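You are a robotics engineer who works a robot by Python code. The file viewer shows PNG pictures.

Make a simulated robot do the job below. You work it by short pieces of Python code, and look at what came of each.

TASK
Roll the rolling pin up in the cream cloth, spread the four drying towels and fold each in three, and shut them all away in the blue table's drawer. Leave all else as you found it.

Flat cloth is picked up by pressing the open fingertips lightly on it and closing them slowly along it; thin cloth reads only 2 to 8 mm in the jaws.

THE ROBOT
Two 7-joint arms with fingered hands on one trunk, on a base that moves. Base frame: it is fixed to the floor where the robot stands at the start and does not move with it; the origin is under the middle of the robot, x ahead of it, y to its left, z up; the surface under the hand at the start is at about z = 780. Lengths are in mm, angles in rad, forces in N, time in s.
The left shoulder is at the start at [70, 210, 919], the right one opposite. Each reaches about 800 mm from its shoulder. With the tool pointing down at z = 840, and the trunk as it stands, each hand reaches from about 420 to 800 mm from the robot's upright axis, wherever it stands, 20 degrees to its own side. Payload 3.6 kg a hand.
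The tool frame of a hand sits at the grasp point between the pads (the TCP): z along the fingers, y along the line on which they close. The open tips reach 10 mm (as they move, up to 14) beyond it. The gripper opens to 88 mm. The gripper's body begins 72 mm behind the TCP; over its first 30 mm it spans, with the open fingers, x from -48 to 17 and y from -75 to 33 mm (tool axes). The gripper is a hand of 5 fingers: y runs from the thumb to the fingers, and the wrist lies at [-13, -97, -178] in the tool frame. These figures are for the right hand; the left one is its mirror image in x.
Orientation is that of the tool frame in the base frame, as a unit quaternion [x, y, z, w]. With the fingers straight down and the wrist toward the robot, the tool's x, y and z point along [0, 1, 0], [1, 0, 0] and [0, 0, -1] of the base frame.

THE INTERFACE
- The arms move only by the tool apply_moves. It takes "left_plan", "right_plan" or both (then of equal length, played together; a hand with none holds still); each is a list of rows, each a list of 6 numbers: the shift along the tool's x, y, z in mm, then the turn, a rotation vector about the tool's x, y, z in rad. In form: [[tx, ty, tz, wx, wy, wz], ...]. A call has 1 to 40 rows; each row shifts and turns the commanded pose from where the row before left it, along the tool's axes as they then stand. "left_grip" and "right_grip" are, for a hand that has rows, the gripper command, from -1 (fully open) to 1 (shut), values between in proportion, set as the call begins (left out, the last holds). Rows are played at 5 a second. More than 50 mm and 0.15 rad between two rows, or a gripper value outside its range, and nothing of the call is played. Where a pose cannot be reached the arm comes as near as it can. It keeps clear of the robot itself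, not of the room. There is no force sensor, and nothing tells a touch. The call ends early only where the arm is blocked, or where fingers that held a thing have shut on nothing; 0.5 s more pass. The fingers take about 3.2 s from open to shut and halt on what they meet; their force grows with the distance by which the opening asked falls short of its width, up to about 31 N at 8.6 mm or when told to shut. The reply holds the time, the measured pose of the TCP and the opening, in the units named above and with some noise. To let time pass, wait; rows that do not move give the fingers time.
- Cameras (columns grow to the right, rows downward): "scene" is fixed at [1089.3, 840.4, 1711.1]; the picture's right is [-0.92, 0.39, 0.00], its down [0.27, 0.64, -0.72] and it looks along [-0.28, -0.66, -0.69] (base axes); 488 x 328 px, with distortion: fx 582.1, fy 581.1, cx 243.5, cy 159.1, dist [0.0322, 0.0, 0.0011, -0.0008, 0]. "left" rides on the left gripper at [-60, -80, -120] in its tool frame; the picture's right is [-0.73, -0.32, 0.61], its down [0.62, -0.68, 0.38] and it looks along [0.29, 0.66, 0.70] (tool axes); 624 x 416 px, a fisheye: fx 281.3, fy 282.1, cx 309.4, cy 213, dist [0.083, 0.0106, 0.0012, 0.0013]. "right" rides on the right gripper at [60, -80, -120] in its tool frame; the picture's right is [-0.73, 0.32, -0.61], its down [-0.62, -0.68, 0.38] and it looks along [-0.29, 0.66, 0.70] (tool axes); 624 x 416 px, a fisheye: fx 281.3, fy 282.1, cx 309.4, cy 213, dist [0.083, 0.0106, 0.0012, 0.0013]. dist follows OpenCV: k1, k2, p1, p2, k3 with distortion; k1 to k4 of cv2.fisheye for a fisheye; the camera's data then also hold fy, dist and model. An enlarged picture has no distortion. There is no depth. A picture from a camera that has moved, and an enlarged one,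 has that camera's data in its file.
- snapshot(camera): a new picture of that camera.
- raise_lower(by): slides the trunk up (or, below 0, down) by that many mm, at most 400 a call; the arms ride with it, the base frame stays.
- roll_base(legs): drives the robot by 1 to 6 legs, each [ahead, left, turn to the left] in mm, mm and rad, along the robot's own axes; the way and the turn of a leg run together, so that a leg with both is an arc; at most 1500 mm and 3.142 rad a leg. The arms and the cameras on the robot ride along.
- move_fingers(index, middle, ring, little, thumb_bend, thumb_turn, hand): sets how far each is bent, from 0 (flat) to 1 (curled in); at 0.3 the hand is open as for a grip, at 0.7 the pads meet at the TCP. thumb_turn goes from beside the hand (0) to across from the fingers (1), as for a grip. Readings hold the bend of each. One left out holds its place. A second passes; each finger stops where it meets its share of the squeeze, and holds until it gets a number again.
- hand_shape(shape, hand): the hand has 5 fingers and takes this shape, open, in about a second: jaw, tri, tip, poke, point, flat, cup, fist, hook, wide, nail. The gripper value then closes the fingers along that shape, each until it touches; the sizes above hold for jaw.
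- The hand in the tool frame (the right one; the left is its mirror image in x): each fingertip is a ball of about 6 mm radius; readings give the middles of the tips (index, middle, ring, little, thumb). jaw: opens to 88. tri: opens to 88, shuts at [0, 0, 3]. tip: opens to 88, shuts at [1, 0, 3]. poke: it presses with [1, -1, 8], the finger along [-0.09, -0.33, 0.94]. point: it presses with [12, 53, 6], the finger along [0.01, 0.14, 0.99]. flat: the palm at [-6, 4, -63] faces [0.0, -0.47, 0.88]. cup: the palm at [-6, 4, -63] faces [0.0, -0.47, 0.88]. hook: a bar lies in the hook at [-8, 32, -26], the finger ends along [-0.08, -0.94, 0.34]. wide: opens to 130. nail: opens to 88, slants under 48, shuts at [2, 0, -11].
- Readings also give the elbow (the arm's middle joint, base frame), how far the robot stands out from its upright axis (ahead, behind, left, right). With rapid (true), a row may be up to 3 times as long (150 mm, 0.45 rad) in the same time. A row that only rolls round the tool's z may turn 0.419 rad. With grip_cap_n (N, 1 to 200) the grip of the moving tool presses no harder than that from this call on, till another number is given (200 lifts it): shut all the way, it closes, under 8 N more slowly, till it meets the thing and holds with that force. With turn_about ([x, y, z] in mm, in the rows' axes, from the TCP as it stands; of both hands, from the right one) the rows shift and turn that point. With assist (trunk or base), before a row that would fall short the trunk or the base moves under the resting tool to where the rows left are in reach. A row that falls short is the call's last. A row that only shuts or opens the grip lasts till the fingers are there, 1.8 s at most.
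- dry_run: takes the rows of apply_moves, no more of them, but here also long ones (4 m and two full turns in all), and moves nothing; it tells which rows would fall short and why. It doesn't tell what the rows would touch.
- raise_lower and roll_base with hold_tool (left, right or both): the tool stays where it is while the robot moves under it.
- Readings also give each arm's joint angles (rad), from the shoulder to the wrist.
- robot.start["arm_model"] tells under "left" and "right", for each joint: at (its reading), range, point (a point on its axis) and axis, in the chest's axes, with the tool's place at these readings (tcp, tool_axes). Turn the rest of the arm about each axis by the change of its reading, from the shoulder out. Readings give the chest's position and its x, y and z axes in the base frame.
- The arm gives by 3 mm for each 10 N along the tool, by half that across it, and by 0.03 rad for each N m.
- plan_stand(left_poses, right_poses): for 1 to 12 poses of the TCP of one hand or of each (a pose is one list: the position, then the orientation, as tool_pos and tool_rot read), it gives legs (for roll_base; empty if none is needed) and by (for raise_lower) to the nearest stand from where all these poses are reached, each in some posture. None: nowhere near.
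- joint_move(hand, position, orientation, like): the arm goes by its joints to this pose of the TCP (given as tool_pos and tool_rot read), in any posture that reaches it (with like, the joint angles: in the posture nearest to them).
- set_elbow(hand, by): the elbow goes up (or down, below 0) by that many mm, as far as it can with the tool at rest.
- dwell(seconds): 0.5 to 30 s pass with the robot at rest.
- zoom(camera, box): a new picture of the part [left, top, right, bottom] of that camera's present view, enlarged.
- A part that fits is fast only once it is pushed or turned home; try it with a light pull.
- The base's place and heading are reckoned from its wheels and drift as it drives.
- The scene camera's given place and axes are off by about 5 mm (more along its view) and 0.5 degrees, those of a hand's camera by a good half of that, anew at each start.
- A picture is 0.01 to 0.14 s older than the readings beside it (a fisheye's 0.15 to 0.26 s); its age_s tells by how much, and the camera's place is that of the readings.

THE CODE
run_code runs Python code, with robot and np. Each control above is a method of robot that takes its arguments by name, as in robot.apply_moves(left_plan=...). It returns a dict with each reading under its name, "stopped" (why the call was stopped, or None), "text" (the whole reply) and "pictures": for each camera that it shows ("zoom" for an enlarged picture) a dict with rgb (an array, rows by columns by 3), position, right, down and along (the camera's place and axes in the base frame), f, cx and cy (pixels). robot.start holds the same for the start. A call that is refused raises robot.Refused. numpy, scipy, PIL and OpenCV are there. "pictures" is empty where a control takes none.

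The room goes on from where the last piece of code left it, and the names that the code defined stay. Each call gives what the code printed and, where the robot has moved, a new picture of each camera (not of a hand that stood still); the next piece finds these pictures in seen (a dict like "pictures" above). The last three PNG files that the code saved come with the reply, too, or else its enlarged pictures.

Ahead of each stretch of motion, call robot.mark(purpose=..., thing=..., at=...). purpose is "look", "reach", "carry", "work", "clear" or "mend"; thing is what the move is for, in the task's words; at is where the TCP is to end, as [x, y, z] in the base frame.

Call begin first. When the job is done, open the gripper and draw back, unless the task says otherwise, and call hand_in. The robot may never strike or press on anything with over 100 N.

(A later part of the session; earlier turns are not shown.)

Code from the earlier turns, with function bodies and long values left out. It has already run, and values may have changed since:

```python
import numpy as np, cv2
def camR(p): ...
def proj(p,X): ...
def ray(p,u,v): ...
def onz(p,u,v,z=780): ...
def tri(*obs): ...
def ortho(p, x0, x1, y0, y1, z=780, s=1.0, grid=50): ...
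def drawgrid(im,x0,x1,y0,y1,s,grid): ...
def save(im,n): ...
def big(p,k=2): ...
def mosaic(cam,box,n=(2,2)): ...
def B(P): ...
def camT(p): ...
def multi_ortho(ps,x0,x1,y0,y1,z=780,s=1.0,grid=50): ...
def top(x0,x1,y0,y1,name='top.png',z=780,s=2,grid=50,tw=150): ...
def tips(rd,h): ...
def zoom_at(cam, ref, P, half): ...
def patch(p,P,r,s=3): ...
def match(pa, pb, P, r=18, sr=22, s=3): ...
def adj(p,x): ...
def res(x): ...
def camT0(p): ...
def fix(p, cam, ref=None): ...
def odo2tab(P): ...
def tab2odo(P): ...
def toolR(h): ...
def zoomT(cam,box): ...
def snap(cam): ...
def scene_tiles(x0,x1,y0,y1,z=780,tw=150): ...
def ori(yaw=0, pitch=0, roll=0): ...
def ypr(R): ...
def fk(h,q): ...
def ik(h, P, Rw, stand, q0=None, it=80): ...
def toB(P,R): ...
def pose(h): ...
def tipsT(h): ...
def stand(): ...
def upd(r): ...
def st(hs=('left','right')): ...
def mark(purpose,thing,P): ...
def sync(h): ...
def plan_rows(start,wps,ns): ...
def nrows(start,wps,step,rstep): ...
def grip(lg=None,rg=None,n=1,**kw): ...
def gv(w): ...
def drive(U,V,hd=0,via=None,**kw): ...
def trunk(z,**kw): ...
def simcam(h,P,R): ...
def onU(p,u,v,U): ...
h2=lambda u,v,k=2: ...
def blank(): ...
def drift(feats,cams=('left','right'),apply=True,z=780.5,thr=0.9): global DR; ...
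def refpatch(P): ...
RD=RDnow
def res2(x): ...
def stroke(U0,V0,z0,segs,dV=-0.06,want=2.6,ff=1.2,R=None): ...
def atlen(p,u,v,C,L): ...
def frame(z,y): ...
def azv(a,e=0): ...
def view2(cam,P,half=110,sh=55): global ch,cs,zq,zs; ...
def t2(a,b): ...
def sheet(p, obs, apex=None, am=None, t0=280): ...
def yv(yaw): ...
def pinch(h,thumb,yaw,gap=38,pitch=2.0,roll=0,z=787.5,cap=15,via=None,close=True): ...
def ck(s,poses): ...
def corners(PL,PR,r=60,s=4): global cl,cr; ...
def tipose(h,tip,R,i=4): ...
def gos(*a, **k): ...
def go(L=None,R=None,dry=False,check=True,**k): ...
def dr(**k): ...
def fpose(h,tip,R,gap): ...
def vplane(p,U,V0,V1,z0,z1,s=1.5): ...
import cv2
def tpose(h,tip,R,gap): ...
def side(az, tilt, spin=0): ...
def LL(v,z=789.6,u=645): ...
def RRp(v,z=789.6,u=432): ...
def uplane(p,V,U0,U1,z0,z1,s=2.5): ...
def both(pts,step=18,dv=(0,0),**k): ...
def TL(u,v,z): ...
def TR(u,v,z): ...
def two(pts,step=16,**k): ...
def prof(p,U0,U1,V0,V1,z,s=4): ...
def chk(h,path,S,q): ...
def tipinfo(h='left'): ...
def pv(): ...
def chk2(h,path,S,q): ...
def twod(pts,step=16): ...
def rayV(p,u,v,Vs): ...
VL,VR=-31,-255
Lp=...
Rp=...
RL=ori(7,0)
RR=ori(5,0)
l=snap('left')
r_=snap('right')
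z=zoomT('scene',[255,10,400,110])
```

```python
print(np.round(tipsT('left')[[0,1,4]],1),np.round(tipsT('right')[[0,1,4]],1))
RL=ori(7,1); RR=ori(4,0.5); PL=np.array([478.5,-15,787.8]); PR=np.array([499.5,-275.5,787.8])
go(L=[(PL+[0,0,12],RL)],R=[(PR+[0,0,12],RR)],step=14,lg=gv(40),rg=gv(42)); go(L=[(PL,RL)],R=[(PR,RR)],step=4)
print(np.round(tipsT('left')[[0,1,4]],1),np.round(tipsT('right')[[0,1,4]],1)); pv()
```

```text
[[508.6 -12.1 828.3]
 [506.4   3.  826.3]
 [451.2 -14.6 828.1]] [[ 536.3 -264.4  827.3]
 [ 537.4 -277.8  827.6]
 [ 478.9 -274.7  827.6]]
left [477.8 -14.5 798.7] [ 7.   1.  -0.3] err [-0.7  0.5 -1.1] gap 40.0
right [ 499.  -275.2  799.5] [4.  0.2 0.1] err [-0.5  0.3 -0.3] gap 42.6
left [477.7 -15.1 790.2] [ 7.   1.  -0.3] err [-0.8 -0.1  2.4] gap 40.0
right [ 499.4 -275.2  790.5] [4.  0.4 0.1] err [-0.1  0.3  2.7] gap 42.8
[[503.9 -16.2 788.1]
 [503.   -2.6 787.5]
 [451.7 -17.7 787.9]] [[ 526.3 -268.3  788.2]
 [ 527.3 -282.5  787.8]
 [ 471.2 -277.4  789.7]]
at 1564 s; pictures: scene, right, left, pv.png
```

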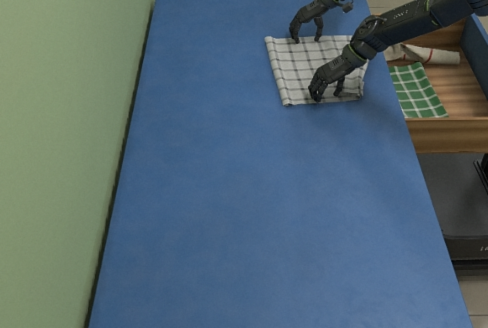

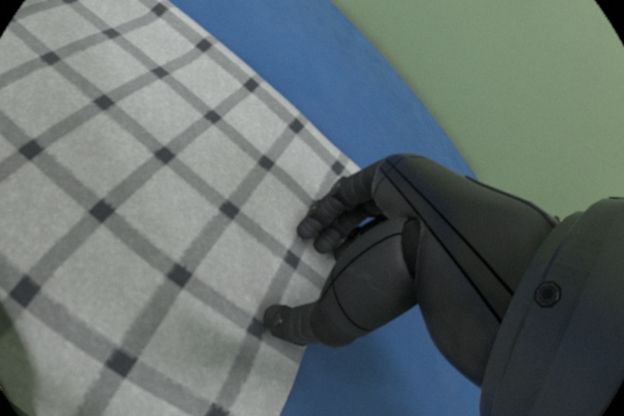

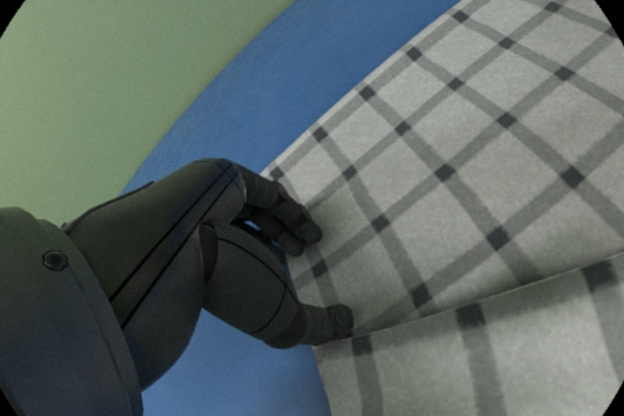

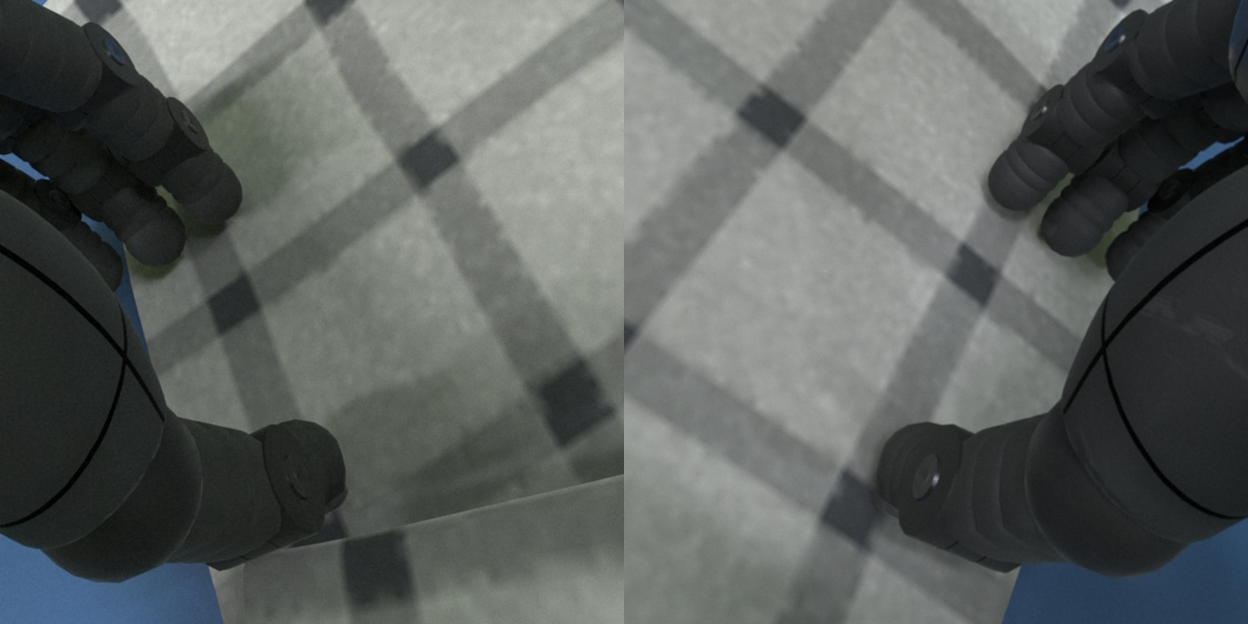

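```python
RR=ori(4,1.2)
gos(L=[(PL+[0,0,0.0],RL)],R=[(PR+[0,0,0.0],RR)],lg=gv(13),rg=gv(13),step=2,hold=6,grip_cap_n=20)
grip(lg=1,rg=1,n=2,grip_cap_n=13)
mark('carry','grey drying towel',np.array([480,-145,850.]))
gos(L=[(PL+[0,0,10],RL),(PL+[-4,0,55],RL)],R=[(PR+[0,0,10],RR),(PR+[-8,0,55],RR)],step=10)
st(); pv(); z=zoomT('scene',[255,10,400,110]); save(z['rgb'],'z.png')
```

```text
left [478.3 -15.5 789.1] [ 7.   1.1 -0.2] err [-0.2 -0.5  1.3] gap 8.1
right [ 499.8 -275.2  789.9] [4.  1.3 0.1] err [0.3 0.3 2.1] gap 8.5
gaps 3.9 4.6
left [473.9 -14.7 841.5] [ 7.   1.  -0.3] err [-0.6  0.3 -1.3] gap 2.5
right [ 490.9 -275.   842.6] [ 4.   1.1 -0.1] err [-0.6  0.5 -0.2] gap 4.4
left [473.9 -14.7 841.5] [ 7.   1.  -0.3] gap 2.5 q [ 1.07  0.54 -1.87  1.36  0.35 -0.84  1.68]
right [ 490.9 -275.   842.6] [ 4.   1.1 -0.1] gap 4.4 q [ 1.19  0.36 -2.08  1.24  0.44 -0.69  1.68]
stand [ -88.1 -178.7    0.1 1334.3] t 1569.0
at 1569 s; pictures: scene, right, left, pv.png, z.png
```

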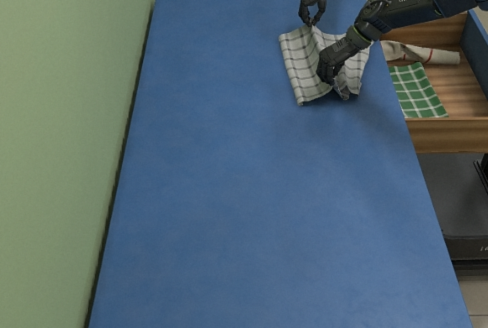

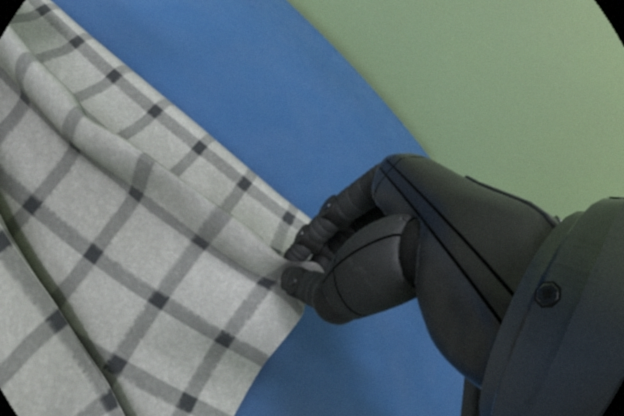

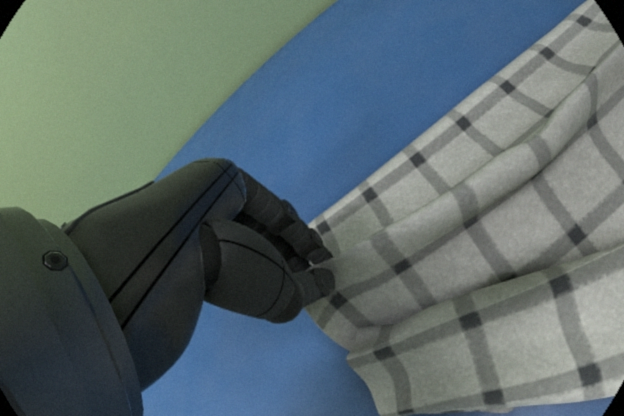

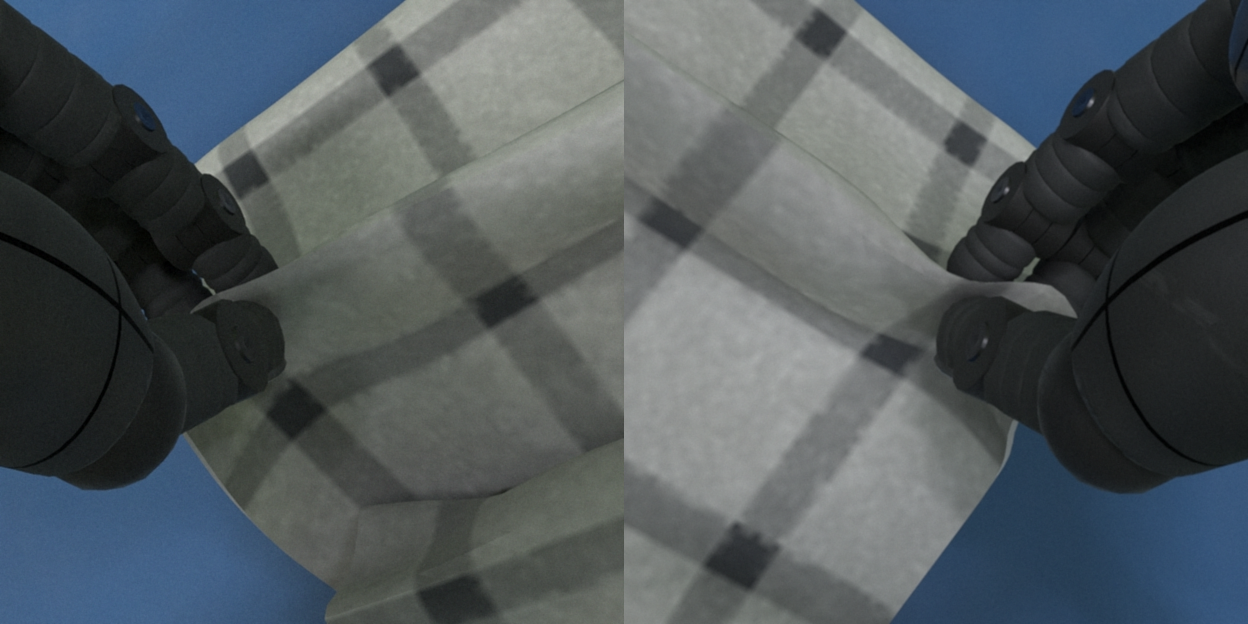

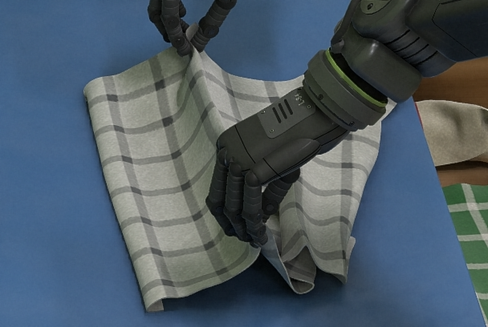

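```python
mark('carry','grey drying towel',np.array([400,-165,1095.]))
RL=ori(0,5); RR=ori(0,5); VL,VR=-30,-293
gos(L=[(np.array([445,-20,930.]),ori(4,2)),(np.array([400,VL,1098.]),RL)],R=[(np.array([452,-282,930.]),ori(2,2)),(np.array([400,VR,1098.]),RR)],step=18)
st(); z=zoomT('scene',[300,0,440,130]); save(z['rgb'],'z.png')
a=zoomT('left',[330,100,624,400]); b=zoomT('right',[0,100,294,400])
save(np.hstack([a['rgb'],b['rgb']]),'h.png')
```

```text
left [ 398.6  -29.1 1096.7] [0.1 5.3 0.1] err [-1.4  0.9 -1.3] gap 2.3
right [ 399.4 -292.5 1098.3] [0.2 4.7 0.1] err [-0.6  0.5  0.3] gap 4.4
left [ 398.6  -29.1 1096.7] [0.1 5.3 0.1] gap 2.3 q [ 1.52  0.9  -1.77  2.25  0.64 -1.31  1.53]
right [ 399.4 -292.5 1098.3] [0.2 4.7 0.1] gap 4.4 q [ 1.7   0.76 -1.96  2.22  0.7  -1.28  1.68]
stand [ -88.1 -178.7    0.1 1335.1] t 1573.2
at 1574 s; pictures: scene, right, left, z.png, h.png
```

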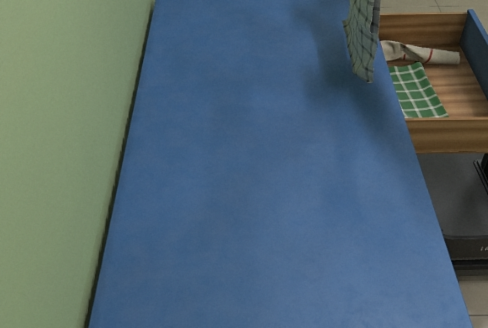

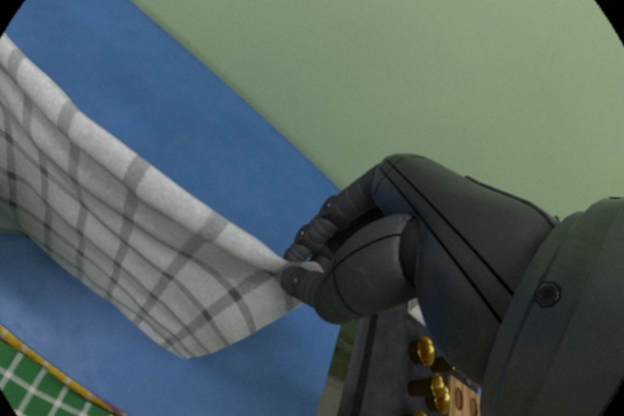

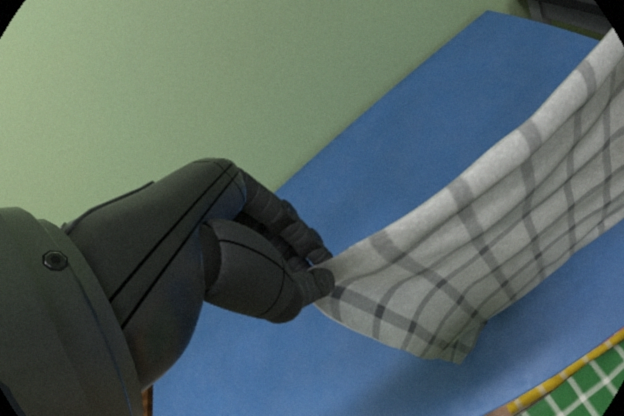

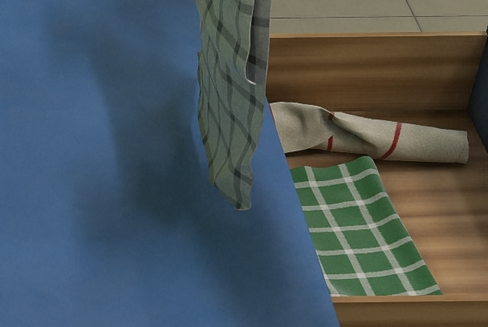

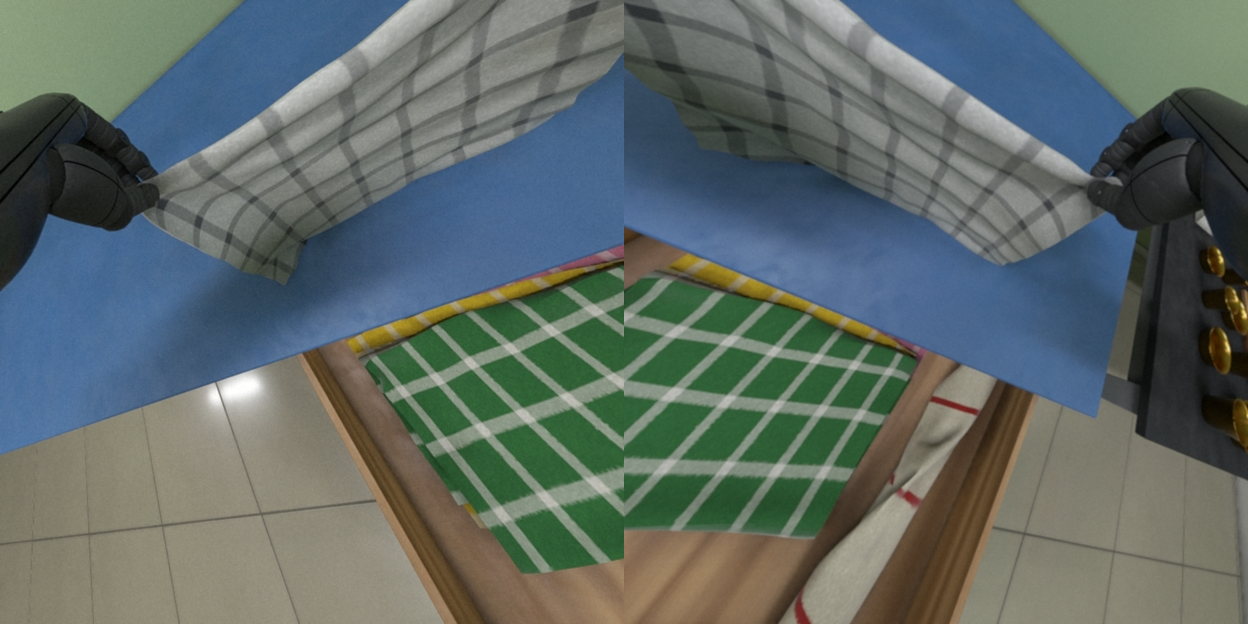

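```python
mark('carry','grey drying towel',np.array([105,-178,1030.]))
drive(-385,-197,0); trunk(1268); sync('left'); sync('right'); st()
a=zoomT('left',[330,100,624,400]); b=zoomT('right',[0,100,294,400])
save(np.vstack([ortho(a,-80,320,-500,60,z=626,s=1.4),ortho(b,-80,320,-500,60,z=626,s=1.4)]),'o.png')
z=zoomT('scene',[375,0,488,130]); save(z['rgb'],'z.png')
save(np.hstack([a['rgb'],b['rgb']]),'h.png')
```

```text
left [ 113.6  -45.6 1095.1] [0.1 5.1 0.1] gap 2.3 q [ 1.52  0.9  -1.77  2.24  0.64 -1.31  1.52]
right [ 114.3 -309.2 1096.4] [ 0.1  4.7 -0.1] gap 4.4 q [ 1.7   0.76 -1.96  2.22  0.7  -1.28  1.68]
stand [-377.5 -191.5    0.1 1335.1] t 1576.2
left [ 110.2  -46.6 1030.4] [0.1 5.3 0.1] gap 2.3 q [ 1.52  0.9  -1.76  2.24  0.64 -1.31  1.53]
right [ 111.  -309.2 1031.5] [ 0.1  4.9 -0.1] gap 4.4 q [ 1.69  0.76 -1.95  2.22  0.69 -1.28  1.69]
stand [-377.5 -191.5    0.1 1269.1] t 1577.7
at 1579 s; pictures: scene, right, left, o.png, z.png, h.png
```

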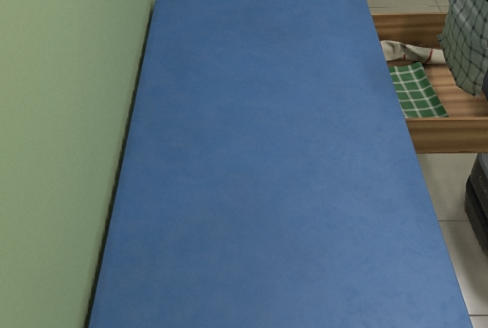

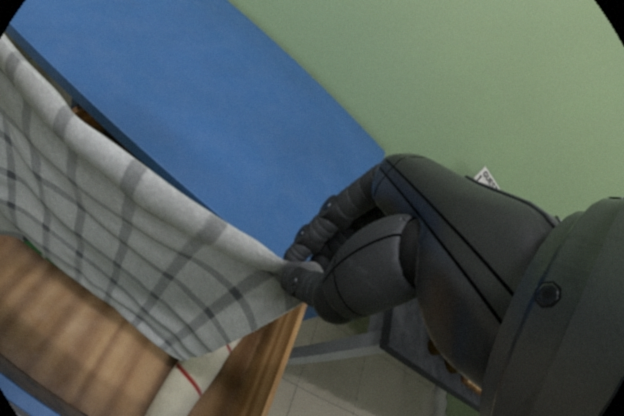

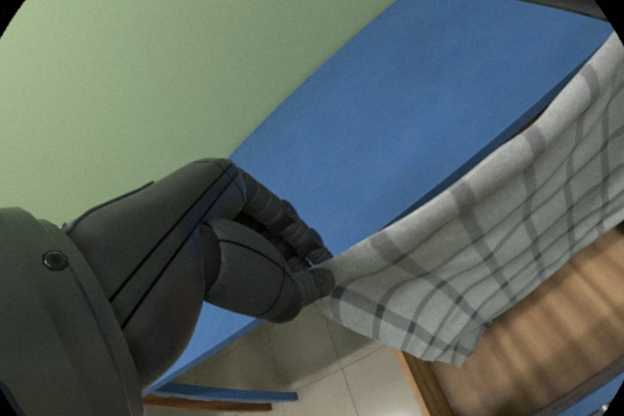

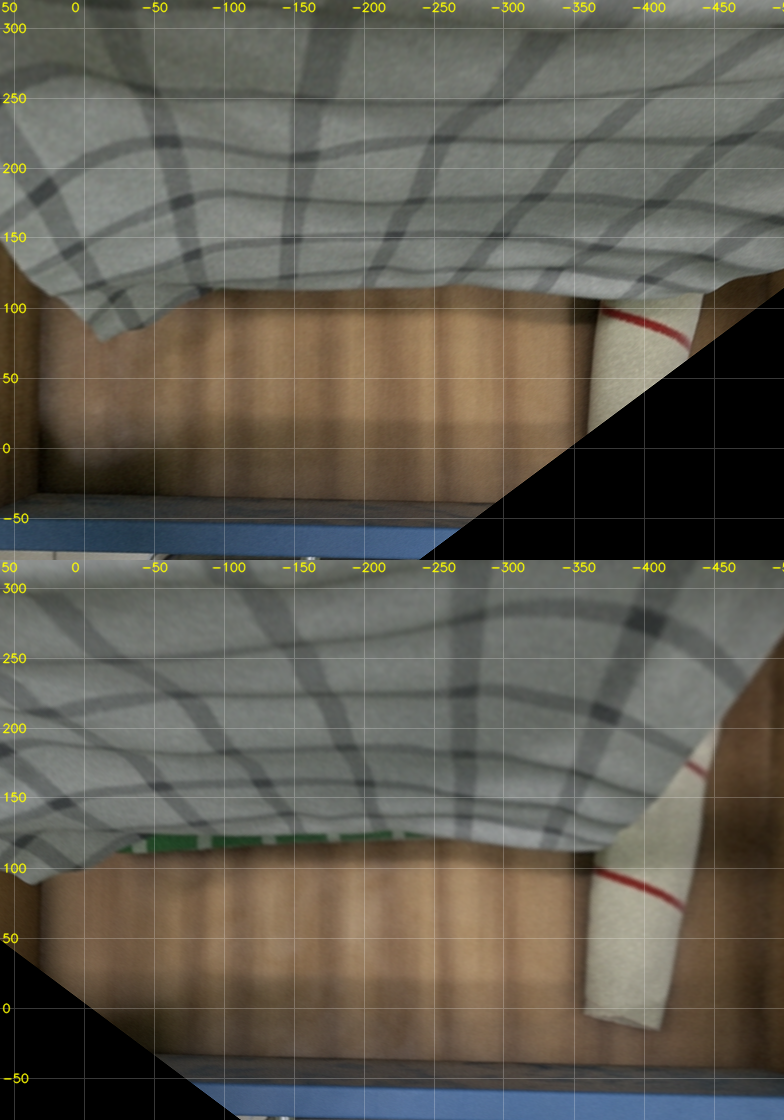

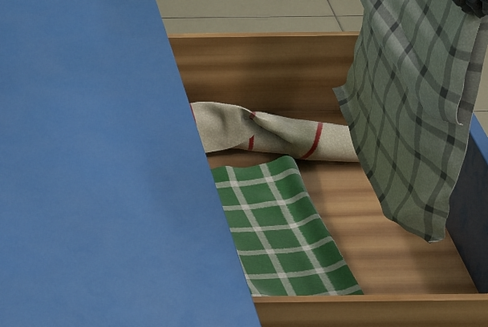

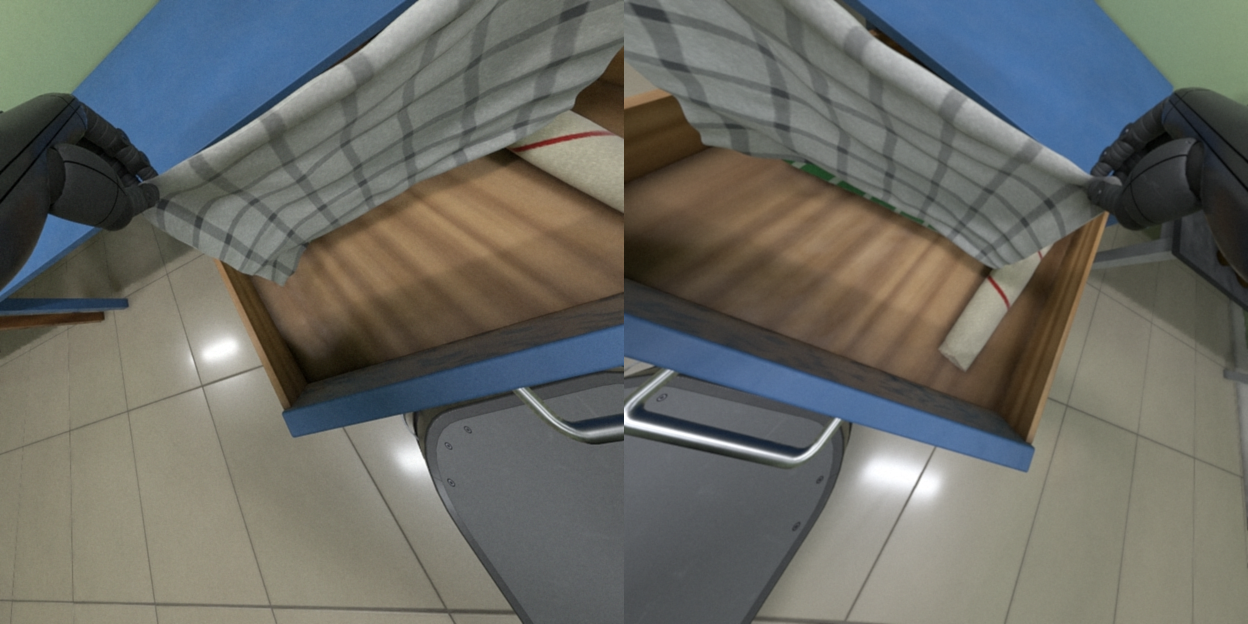

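```python
mark('work','grey drying towel: fold in three in the drawer',np.array([100,-178,648.]))
VL,VR=-45,-308; RL=ori(-1,4); RR=ori(-1,4)
two([(118,940,115,940),(118,912,115,912)],step=14)
two([(104,900,101,900),(-16,773,-20,773)],step=12)
st()
z=zoomT('scene',[400,10,488,130]); save(z['rgb'],'z.png')
a=zoomT('left',[330,40,624,400]); b=zoomT('right',[0,40,294,400])
save(np.hstack([a['rgb'],b['rgb']]),'h.png')
```

```text
left [118.6 -44.5 910.3] [-0.9  3.9  0.2] err [ 0.6  0.5 -1.7] gap 2.3
right [ 114.8 -308.1  910.7] [-0.9  4.2 -0.1] err [-0.2 -0.1 -1.3] gap 4.4
left [-15.8 -43.4 770.9] [-0.9  4.   0.1] err [ 0.2  1.6 -2.1] gap 2.3
right [ -19.5 -307.5  772. ] [-0.9  3.8 -0.1] err [ 0.5  0.5 -1. ] gap 4.4
left [-15.8 -43.4 770.9] [-0.9  4.   0.1] gap 2.3 q [ 0.88  0.77 -2.03  1.99 -0.18 -1.22  1.94]
right [ -19.5 -307.5  772. ] [-0.9  3.8 -0.1] gap 4.4 q [ 0.96  0.62 -2.13  1.98 -0.09 -1.33  2.06]
stand [-377.6 -191.6    0.1 1267.6] t 1586.3
at 1586 s; pictures: scene, right, left, z.png, h.png
```

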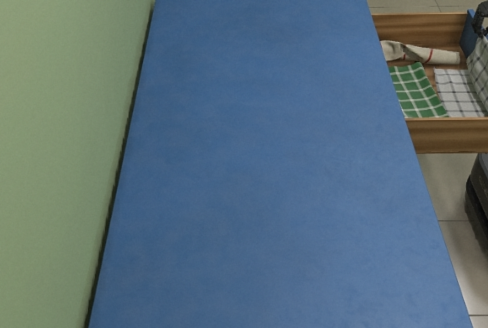

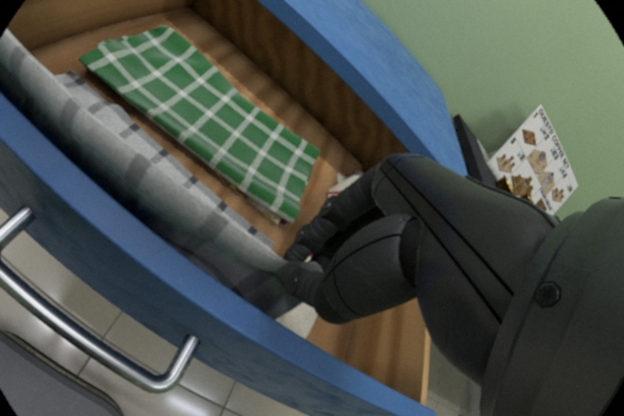

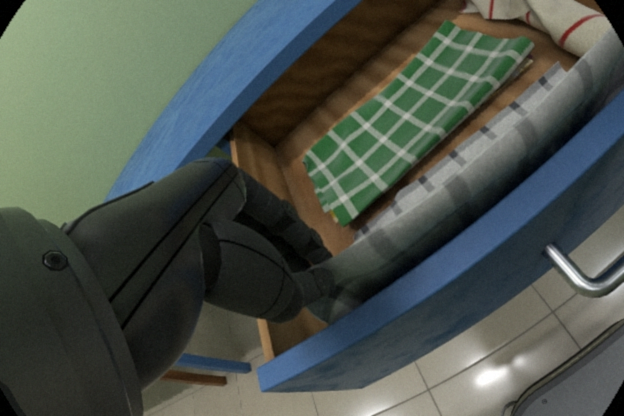

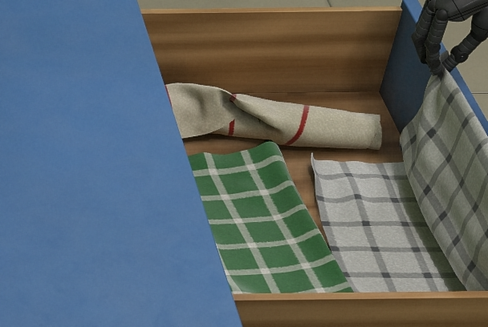

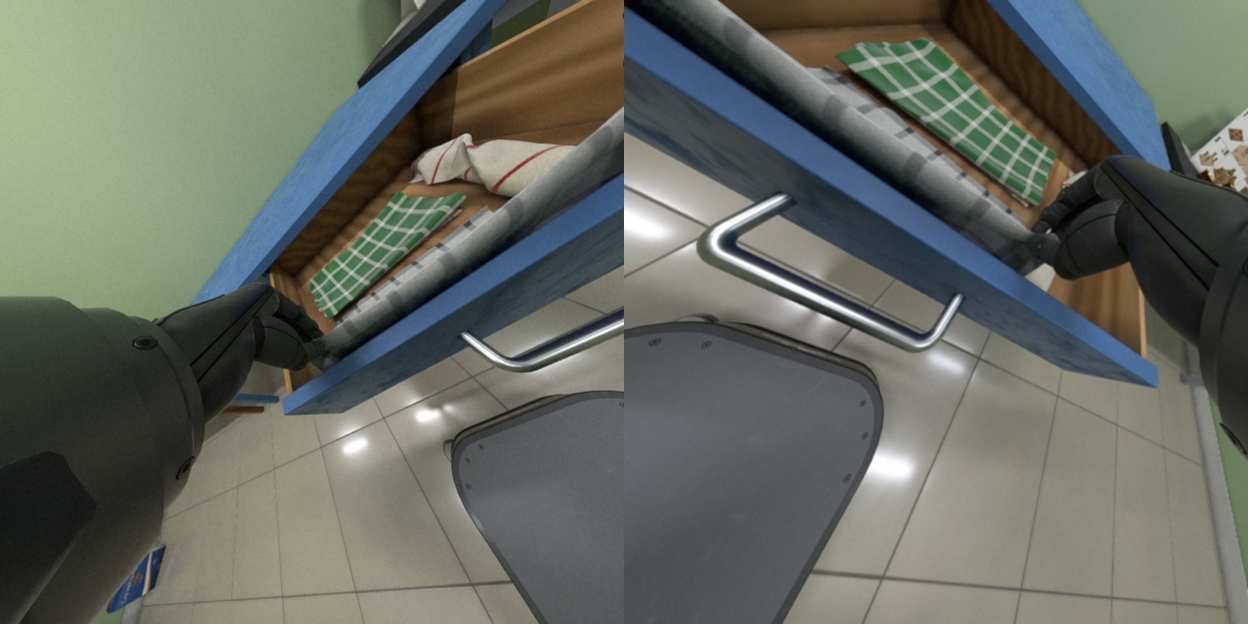

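```python
z=zoomT('scene',[420,55,488,125]); save(cv2.resize(z['rgb'],None,fx=2,fy=2,interpolation=cv2.INTER_CUBIC),'z.png')
a=zoomT('left',[330,40,600,270]); b=zoomT('right',[30,50,300,270])
save(np.vstack([ortho(z,-50,150,-380,20,z=627,s=2,grid=25),ortho(a,40,150,-380,20,z=627,s=2,grid=25),ortho(b,40,150,-380,20,z=627,s=2,grid=25)]),'o.png')
```

```text
at 1586 s; pictures: z.png, o.png
```

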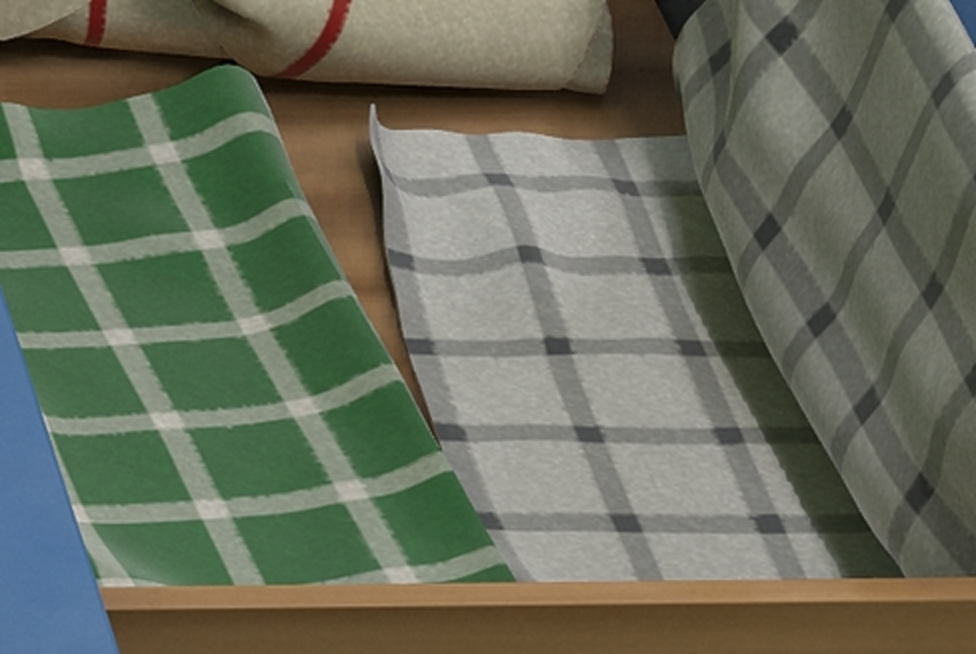

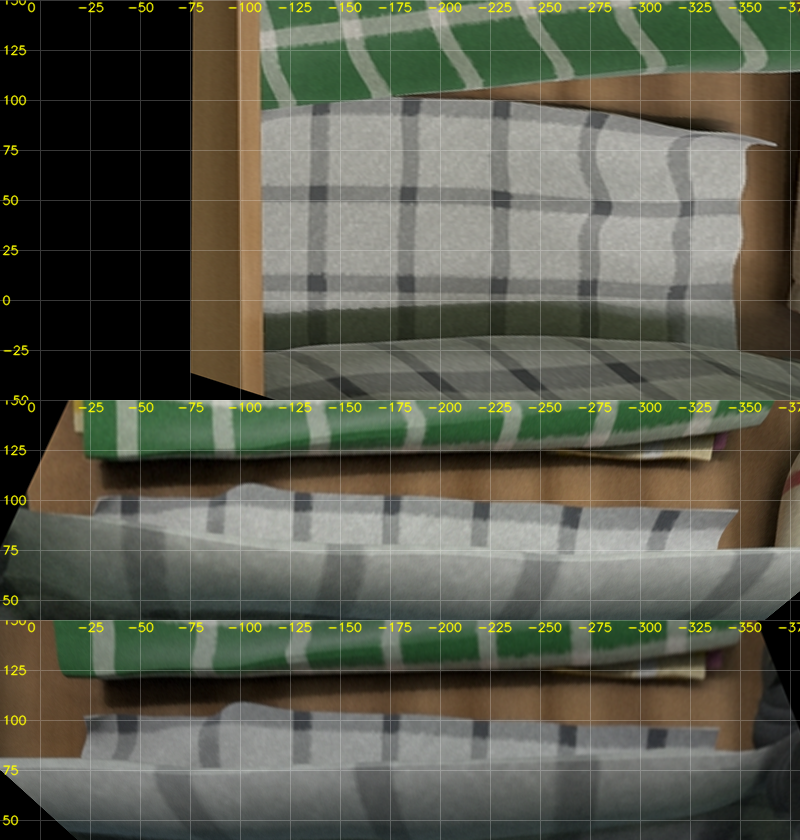

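```python
RL=ori(-1,1); RR=ori(-1,1)
two([(-7,755,-11,756)],step=9)
RL=ori(-1,-2); RR=ori(-1,-2)
two([(75,678,71,678),(100,670,97,670)],step=11)
st()
z=zoomT('scene',[405,20,488,125]); save(z['rgb'],'z.png')
a=zoomT('left',[280,150,624,416]); b=zoomT('right',[0,150,344,416])
save(np.hstack([a['rgb'],b['rgb']]),'h.png')
```

```text
left [ -6.8 -43.2 753.9] [-0.9  1.1  0.1] err [ 0.2  1.8 -1.1] gap 2.3
right [ -10.7 -307.2  755. ] [-0.9  1.1 -0. ] err [ 0.3  0.8 -1. ] gap 4.4
left [100.3 -44.1 668.9] [-1.  -1.8  0.1] err [ 0.3  0.9 -1.1] gap 2.3
right [  97.2 -307.4  669.3] [-0.8 -2.   0.1] err [ 0.2  0.6 -0.7] gap 4.4
left [100.3 -44.1 668.9] [-1.  -1.8  0.1] gap 2.3 q [ 0.87  0.46 -1.98  1.22  0.09 -0.7   1.86]
right [  97.2 -307.4  669.3] [-0.8 -2.   0.1] gap 4.4 q [ 0.91  0.36 -2.07  1.21  0.14 -0.77  1.95]
stand [-377.5 -191.5    0.1 1267.3] t 1590.9
at 1591 s; pictures: scene, right, left, z.png, h.png
```

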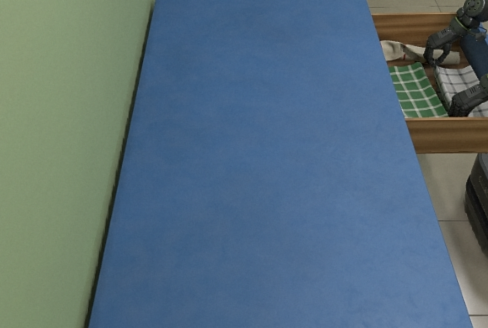

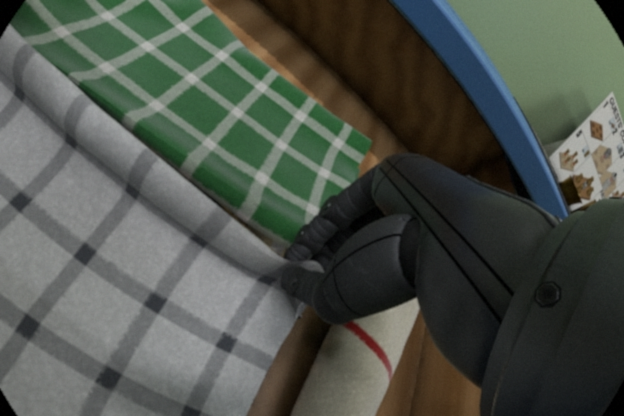

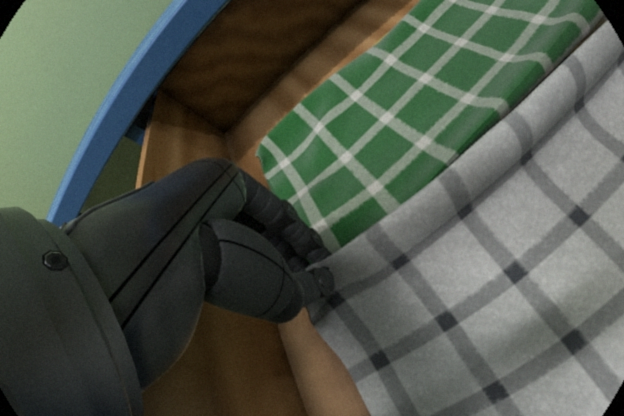

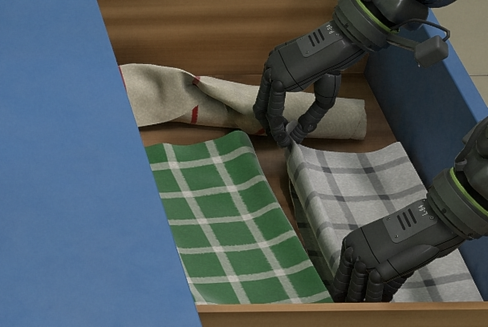

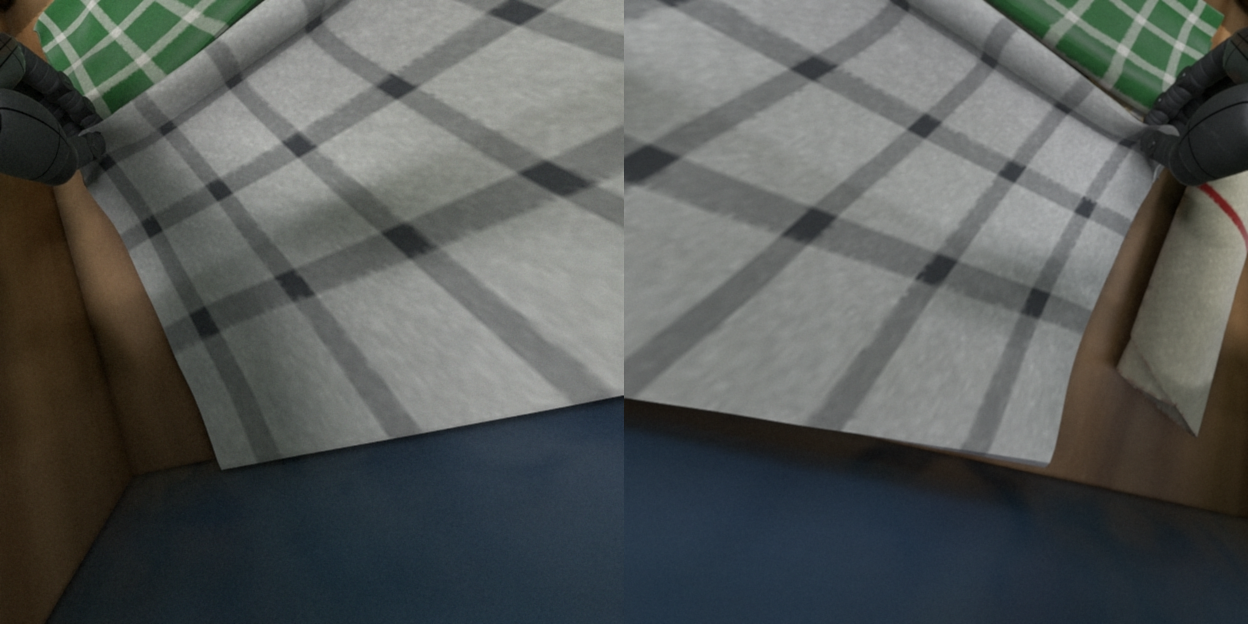

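```python
mark('clear','grey drying towel',np.array([60,-178,860.]))
two([(106,667,104,667)],step=5)
gos(L=[(np.array([108,VL,678.]),RL)],R=[(np.array([106,VR,679.]),RR)],lg=gv(30),rg=gv(30),step=2.5,hold=3,grip_cap_n=20)
st(); pv(); z=zoomT('scene',[405,20,488,125]); save(z['rgb'],'z.png')
```

```text
left [106.4 -43.7 665.2] [-1.  -1.8  0.1] err [ 0.4  1.3 -1.8] gap 2.3
right [ 104.6 -307.7  665.4] [-0.8 -2.  -0.1] err [ 0.6  0.3 -1.6] gap 4.4
left [108.  -43.8 676.2] [-1.  -1.8  0.1] err [-0.   1.2 -1.8] gap 30.6
right [ 106.8 -307.6  677.4] [-0.8 -1.9 -0.2] err [ 0.8  0.4 -1.6] gap 29.7
left [108.  -43.8 676.2] [-1.  -1.8  0.1] gap 30.6 q [ 0.89  0.47 -1.98  1.23  0.12 -0.7   1.83]
right [ 106.8 -307.6  677.4] [-0.8 -1.9 -0.2] gap 29.7 q [ 0.93  0.37 -2.06  1.22  0.18 -0.76  1.92]
stand [-377.5 -191.5    0.1 1267.3] t 1593.3
at 1593 s; pictures: scene, right, left, pv.png, z.png
```

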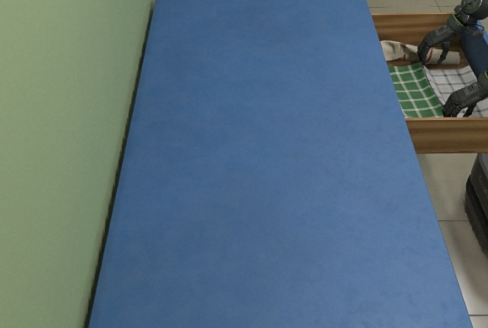

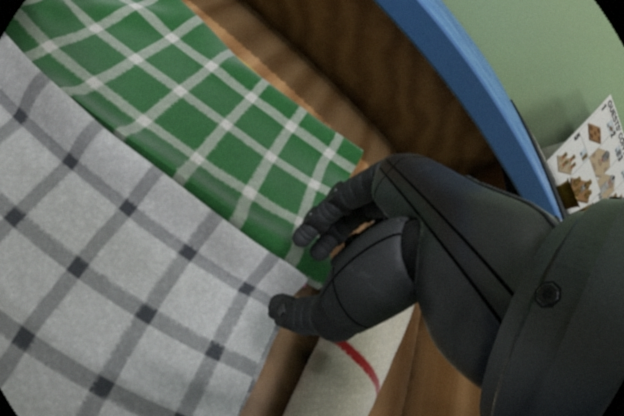

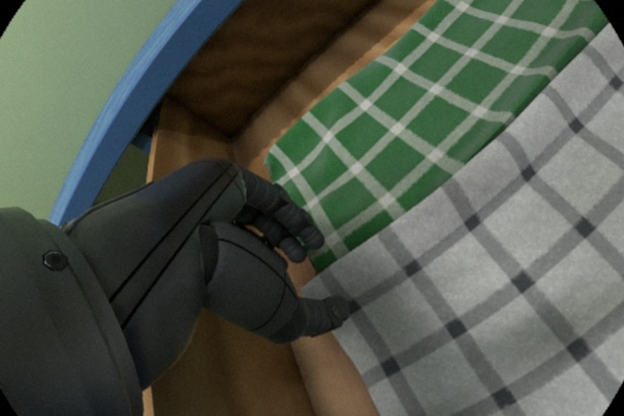

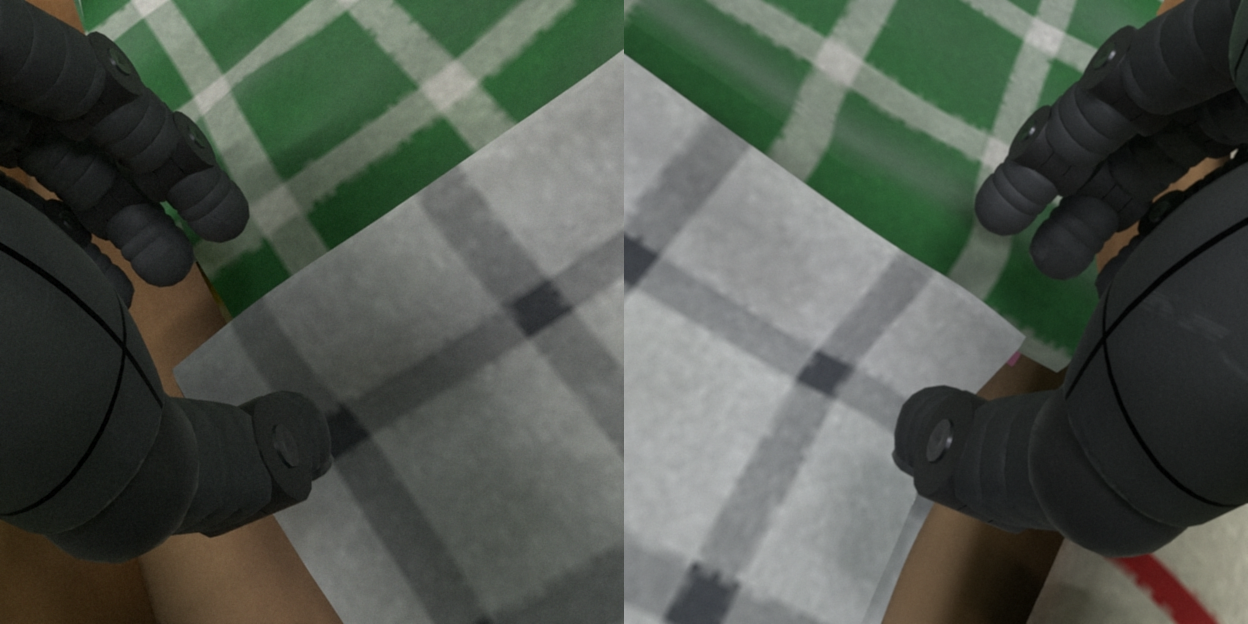

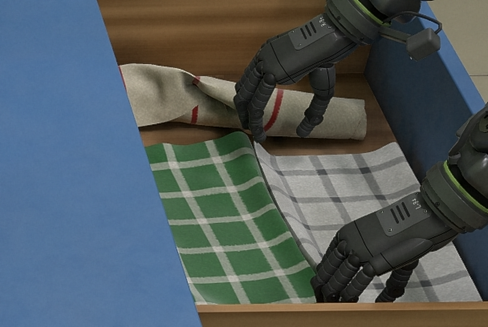

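```python
RL=ori(0,6); RR=ori(0,6)
two([(104,730,102,730),(70,860,70,860)],step=26,lg=gv(40),rg=gv(36))
st()
a=zoomT('left',[340,130,624,416]); b=zoomT('right',[0,130,284,416])
save(np.vstack([ortho(a,-70,320,-480,50,z=640,s=1.5),ortho(b,-70,320,-480,50,z=640,s=1.5)]),'o.png')
save(np.hstack([a['rgb'],b['rgb']]),'h.png')
z=zoomT('scene',[375,25,488,125]); save(z['rgb'],'z.png')
qR=np.array(RD['right_joint angles'])
for Ub in (-377.5,-420):
  for ch in (1267,1200,1150):
    for pp in (25,15):
        print('pitch',pp,end=' '); chk2('right',[((-93,-260,790),ori(0,pp)),((-93,-260,676),ori(0,pp)),((50,-260,676),ori(0,pp)),((150,-260,676),ori(0,pp)),((254,-260,676),ori(0,pp)),((240,-260,790),ori(0,pp))],(Ub,-191.5,0,ch),qR)
```

```text
left [ 69.9 -43.3 858.2] [-0.1  5.9 -0. ] err [-0.1  1.7 -1.8] gap 38.9
right [  70.9 -307.1  858.6] [-0.   5.9 -0. ] err [ 0.9  0.9 -1.4] gap 34.7
left [ 69.9 -43.3 858.2] [-0.1  5.9 -0. ] gap 38.9 q [ 1.13  0.82 -1.94  2.06  0.1  -1.18  1.78]
right [  70.9 -307.1  858.6] [-0.   5.9 -0. ] gap 34.7 q [ 1.22  0.68 -2.04  2.04  0.15 -1.25  1.89]
stand [-377.6 -191.6    0.1 1268.7] t 1595.7
pitch 25 right (-377.5, -191.5, 0, 1267) (-93, 790) e0 m0.48 | (-93, 676) e0 m0.57 | (50, 676) e0 m0.59 | (150, 676) e0 m0.49 | (254, 676) e49 m0.27 | (240, 790) e0 m0.53
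pitch 15 right (-377.5, -191.5, 0, 1267) (-93, 790) e0 m0.45 | (-93, 676) e0 m0.63 | (50, 676) e0 m0.61 | (150, 676) e0 m0.52 | (254, 676) e30 m0.22 | (240, 790) e0 m0.49
pitch 25 right (-377.5, -191.5, 0, 1200) (-93, 790) e0 m0.31 | (-93, 676) e0 m0.54 | (50, 676) e0 m0.66 | (150, 676) e0 m0.60 | (254, 676) e0 m0.44 | (240, 790) e0 m0.57
pitch 15 right (-377.5, -191.5, 0, 1200) (-93, 790) e0 m0.24 | (-93, 676) e0 m0.54 | (50, 676) e0 m0.59 | (150, 676) e0 m0.60 | (254, 676) e0 m0.46 | (240, 790) e0 m0.46
pitch 25 right (-377.5, -191.5, 0, 1150) (-93, 790) e0 m0.14 | (-93, 676) e0 m0.50 | (50, 676) e0 m0.60 | (150, 676) e0 m0.62 | (254, 676) e0 m0.54 | (240, 790) e0 m0.46
pitch 15 right (-377.5, -191.5, 0, 1150) (-93, 790) e0 m0.08 | (-93, 676) e0 m0.46 | (50, 676) e0 m0.50 | (150, 676) e0 m0.54 | (254, 676) e0 m0.54 | (240, 790) e0 m0.32
pitch 25 right (-420, -191.5, 0, 1267) (-93, 790) e0 m0.51 | (-93, 676) e0 m0.62 | (50, 676) e0 m0.55 | (150, 676) e0 m0.38 | (254, 676) e84 m0.03 | (240, 790) e26 m0.03
pitch 15 right (-420, -191.5, 0, 1267) (-93, 790) e0 m0.45 | (-93, 676) e0 m0.66 | (50, 676) e0 m0.58 | (150, 676) e0 m0.42 | (254, 676) e59 m0.12 | (240, 790) e24 m0.03
pitch 25 right (-420, -191.5, 0, 1200) (-93, 790) e0 m0.35 | (-93, 676) e0 m0.61 | (50, 676) e0 m0.63 | (150, 676) e0 m0.56 | (254, 676) e16 m0.12 | (240, 790) e64 m0.03
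pitch 15 right (-420, -191.5, 0, 1200) (-93, 790) e0 m0.29 | (-93, 676) e0 m0.59 | (50, 676) e0 m0.61 | (150, 676) e0 m0.57 | (254, 676) e14 m0.11 | (240, 790) e57 m0.03
pitch 25 right (-420, -191.5, 0, 1150) (-93, 790) e0 m0.18 | (-93, 676) e0 m0.56 | (50, 676) e0 m0.62 | (150, 676) e0 m0.60 | (254, 676) e0 m0.45 | (240, 790) e0 m0.53
pitch 15 right (-420, -191.5, 0, 1150) (-93, 790) e0 m0.13 | (-93, 676) e0 m0.51 | (50, 676) e0 m0.51 | (150, 676) e0 m0.58 | (254, 676) e0 m0.44 | (240, 790) e0 m0.43
at 1596 s; pictures: scene, right, left, o.png, h.png, z.png
```

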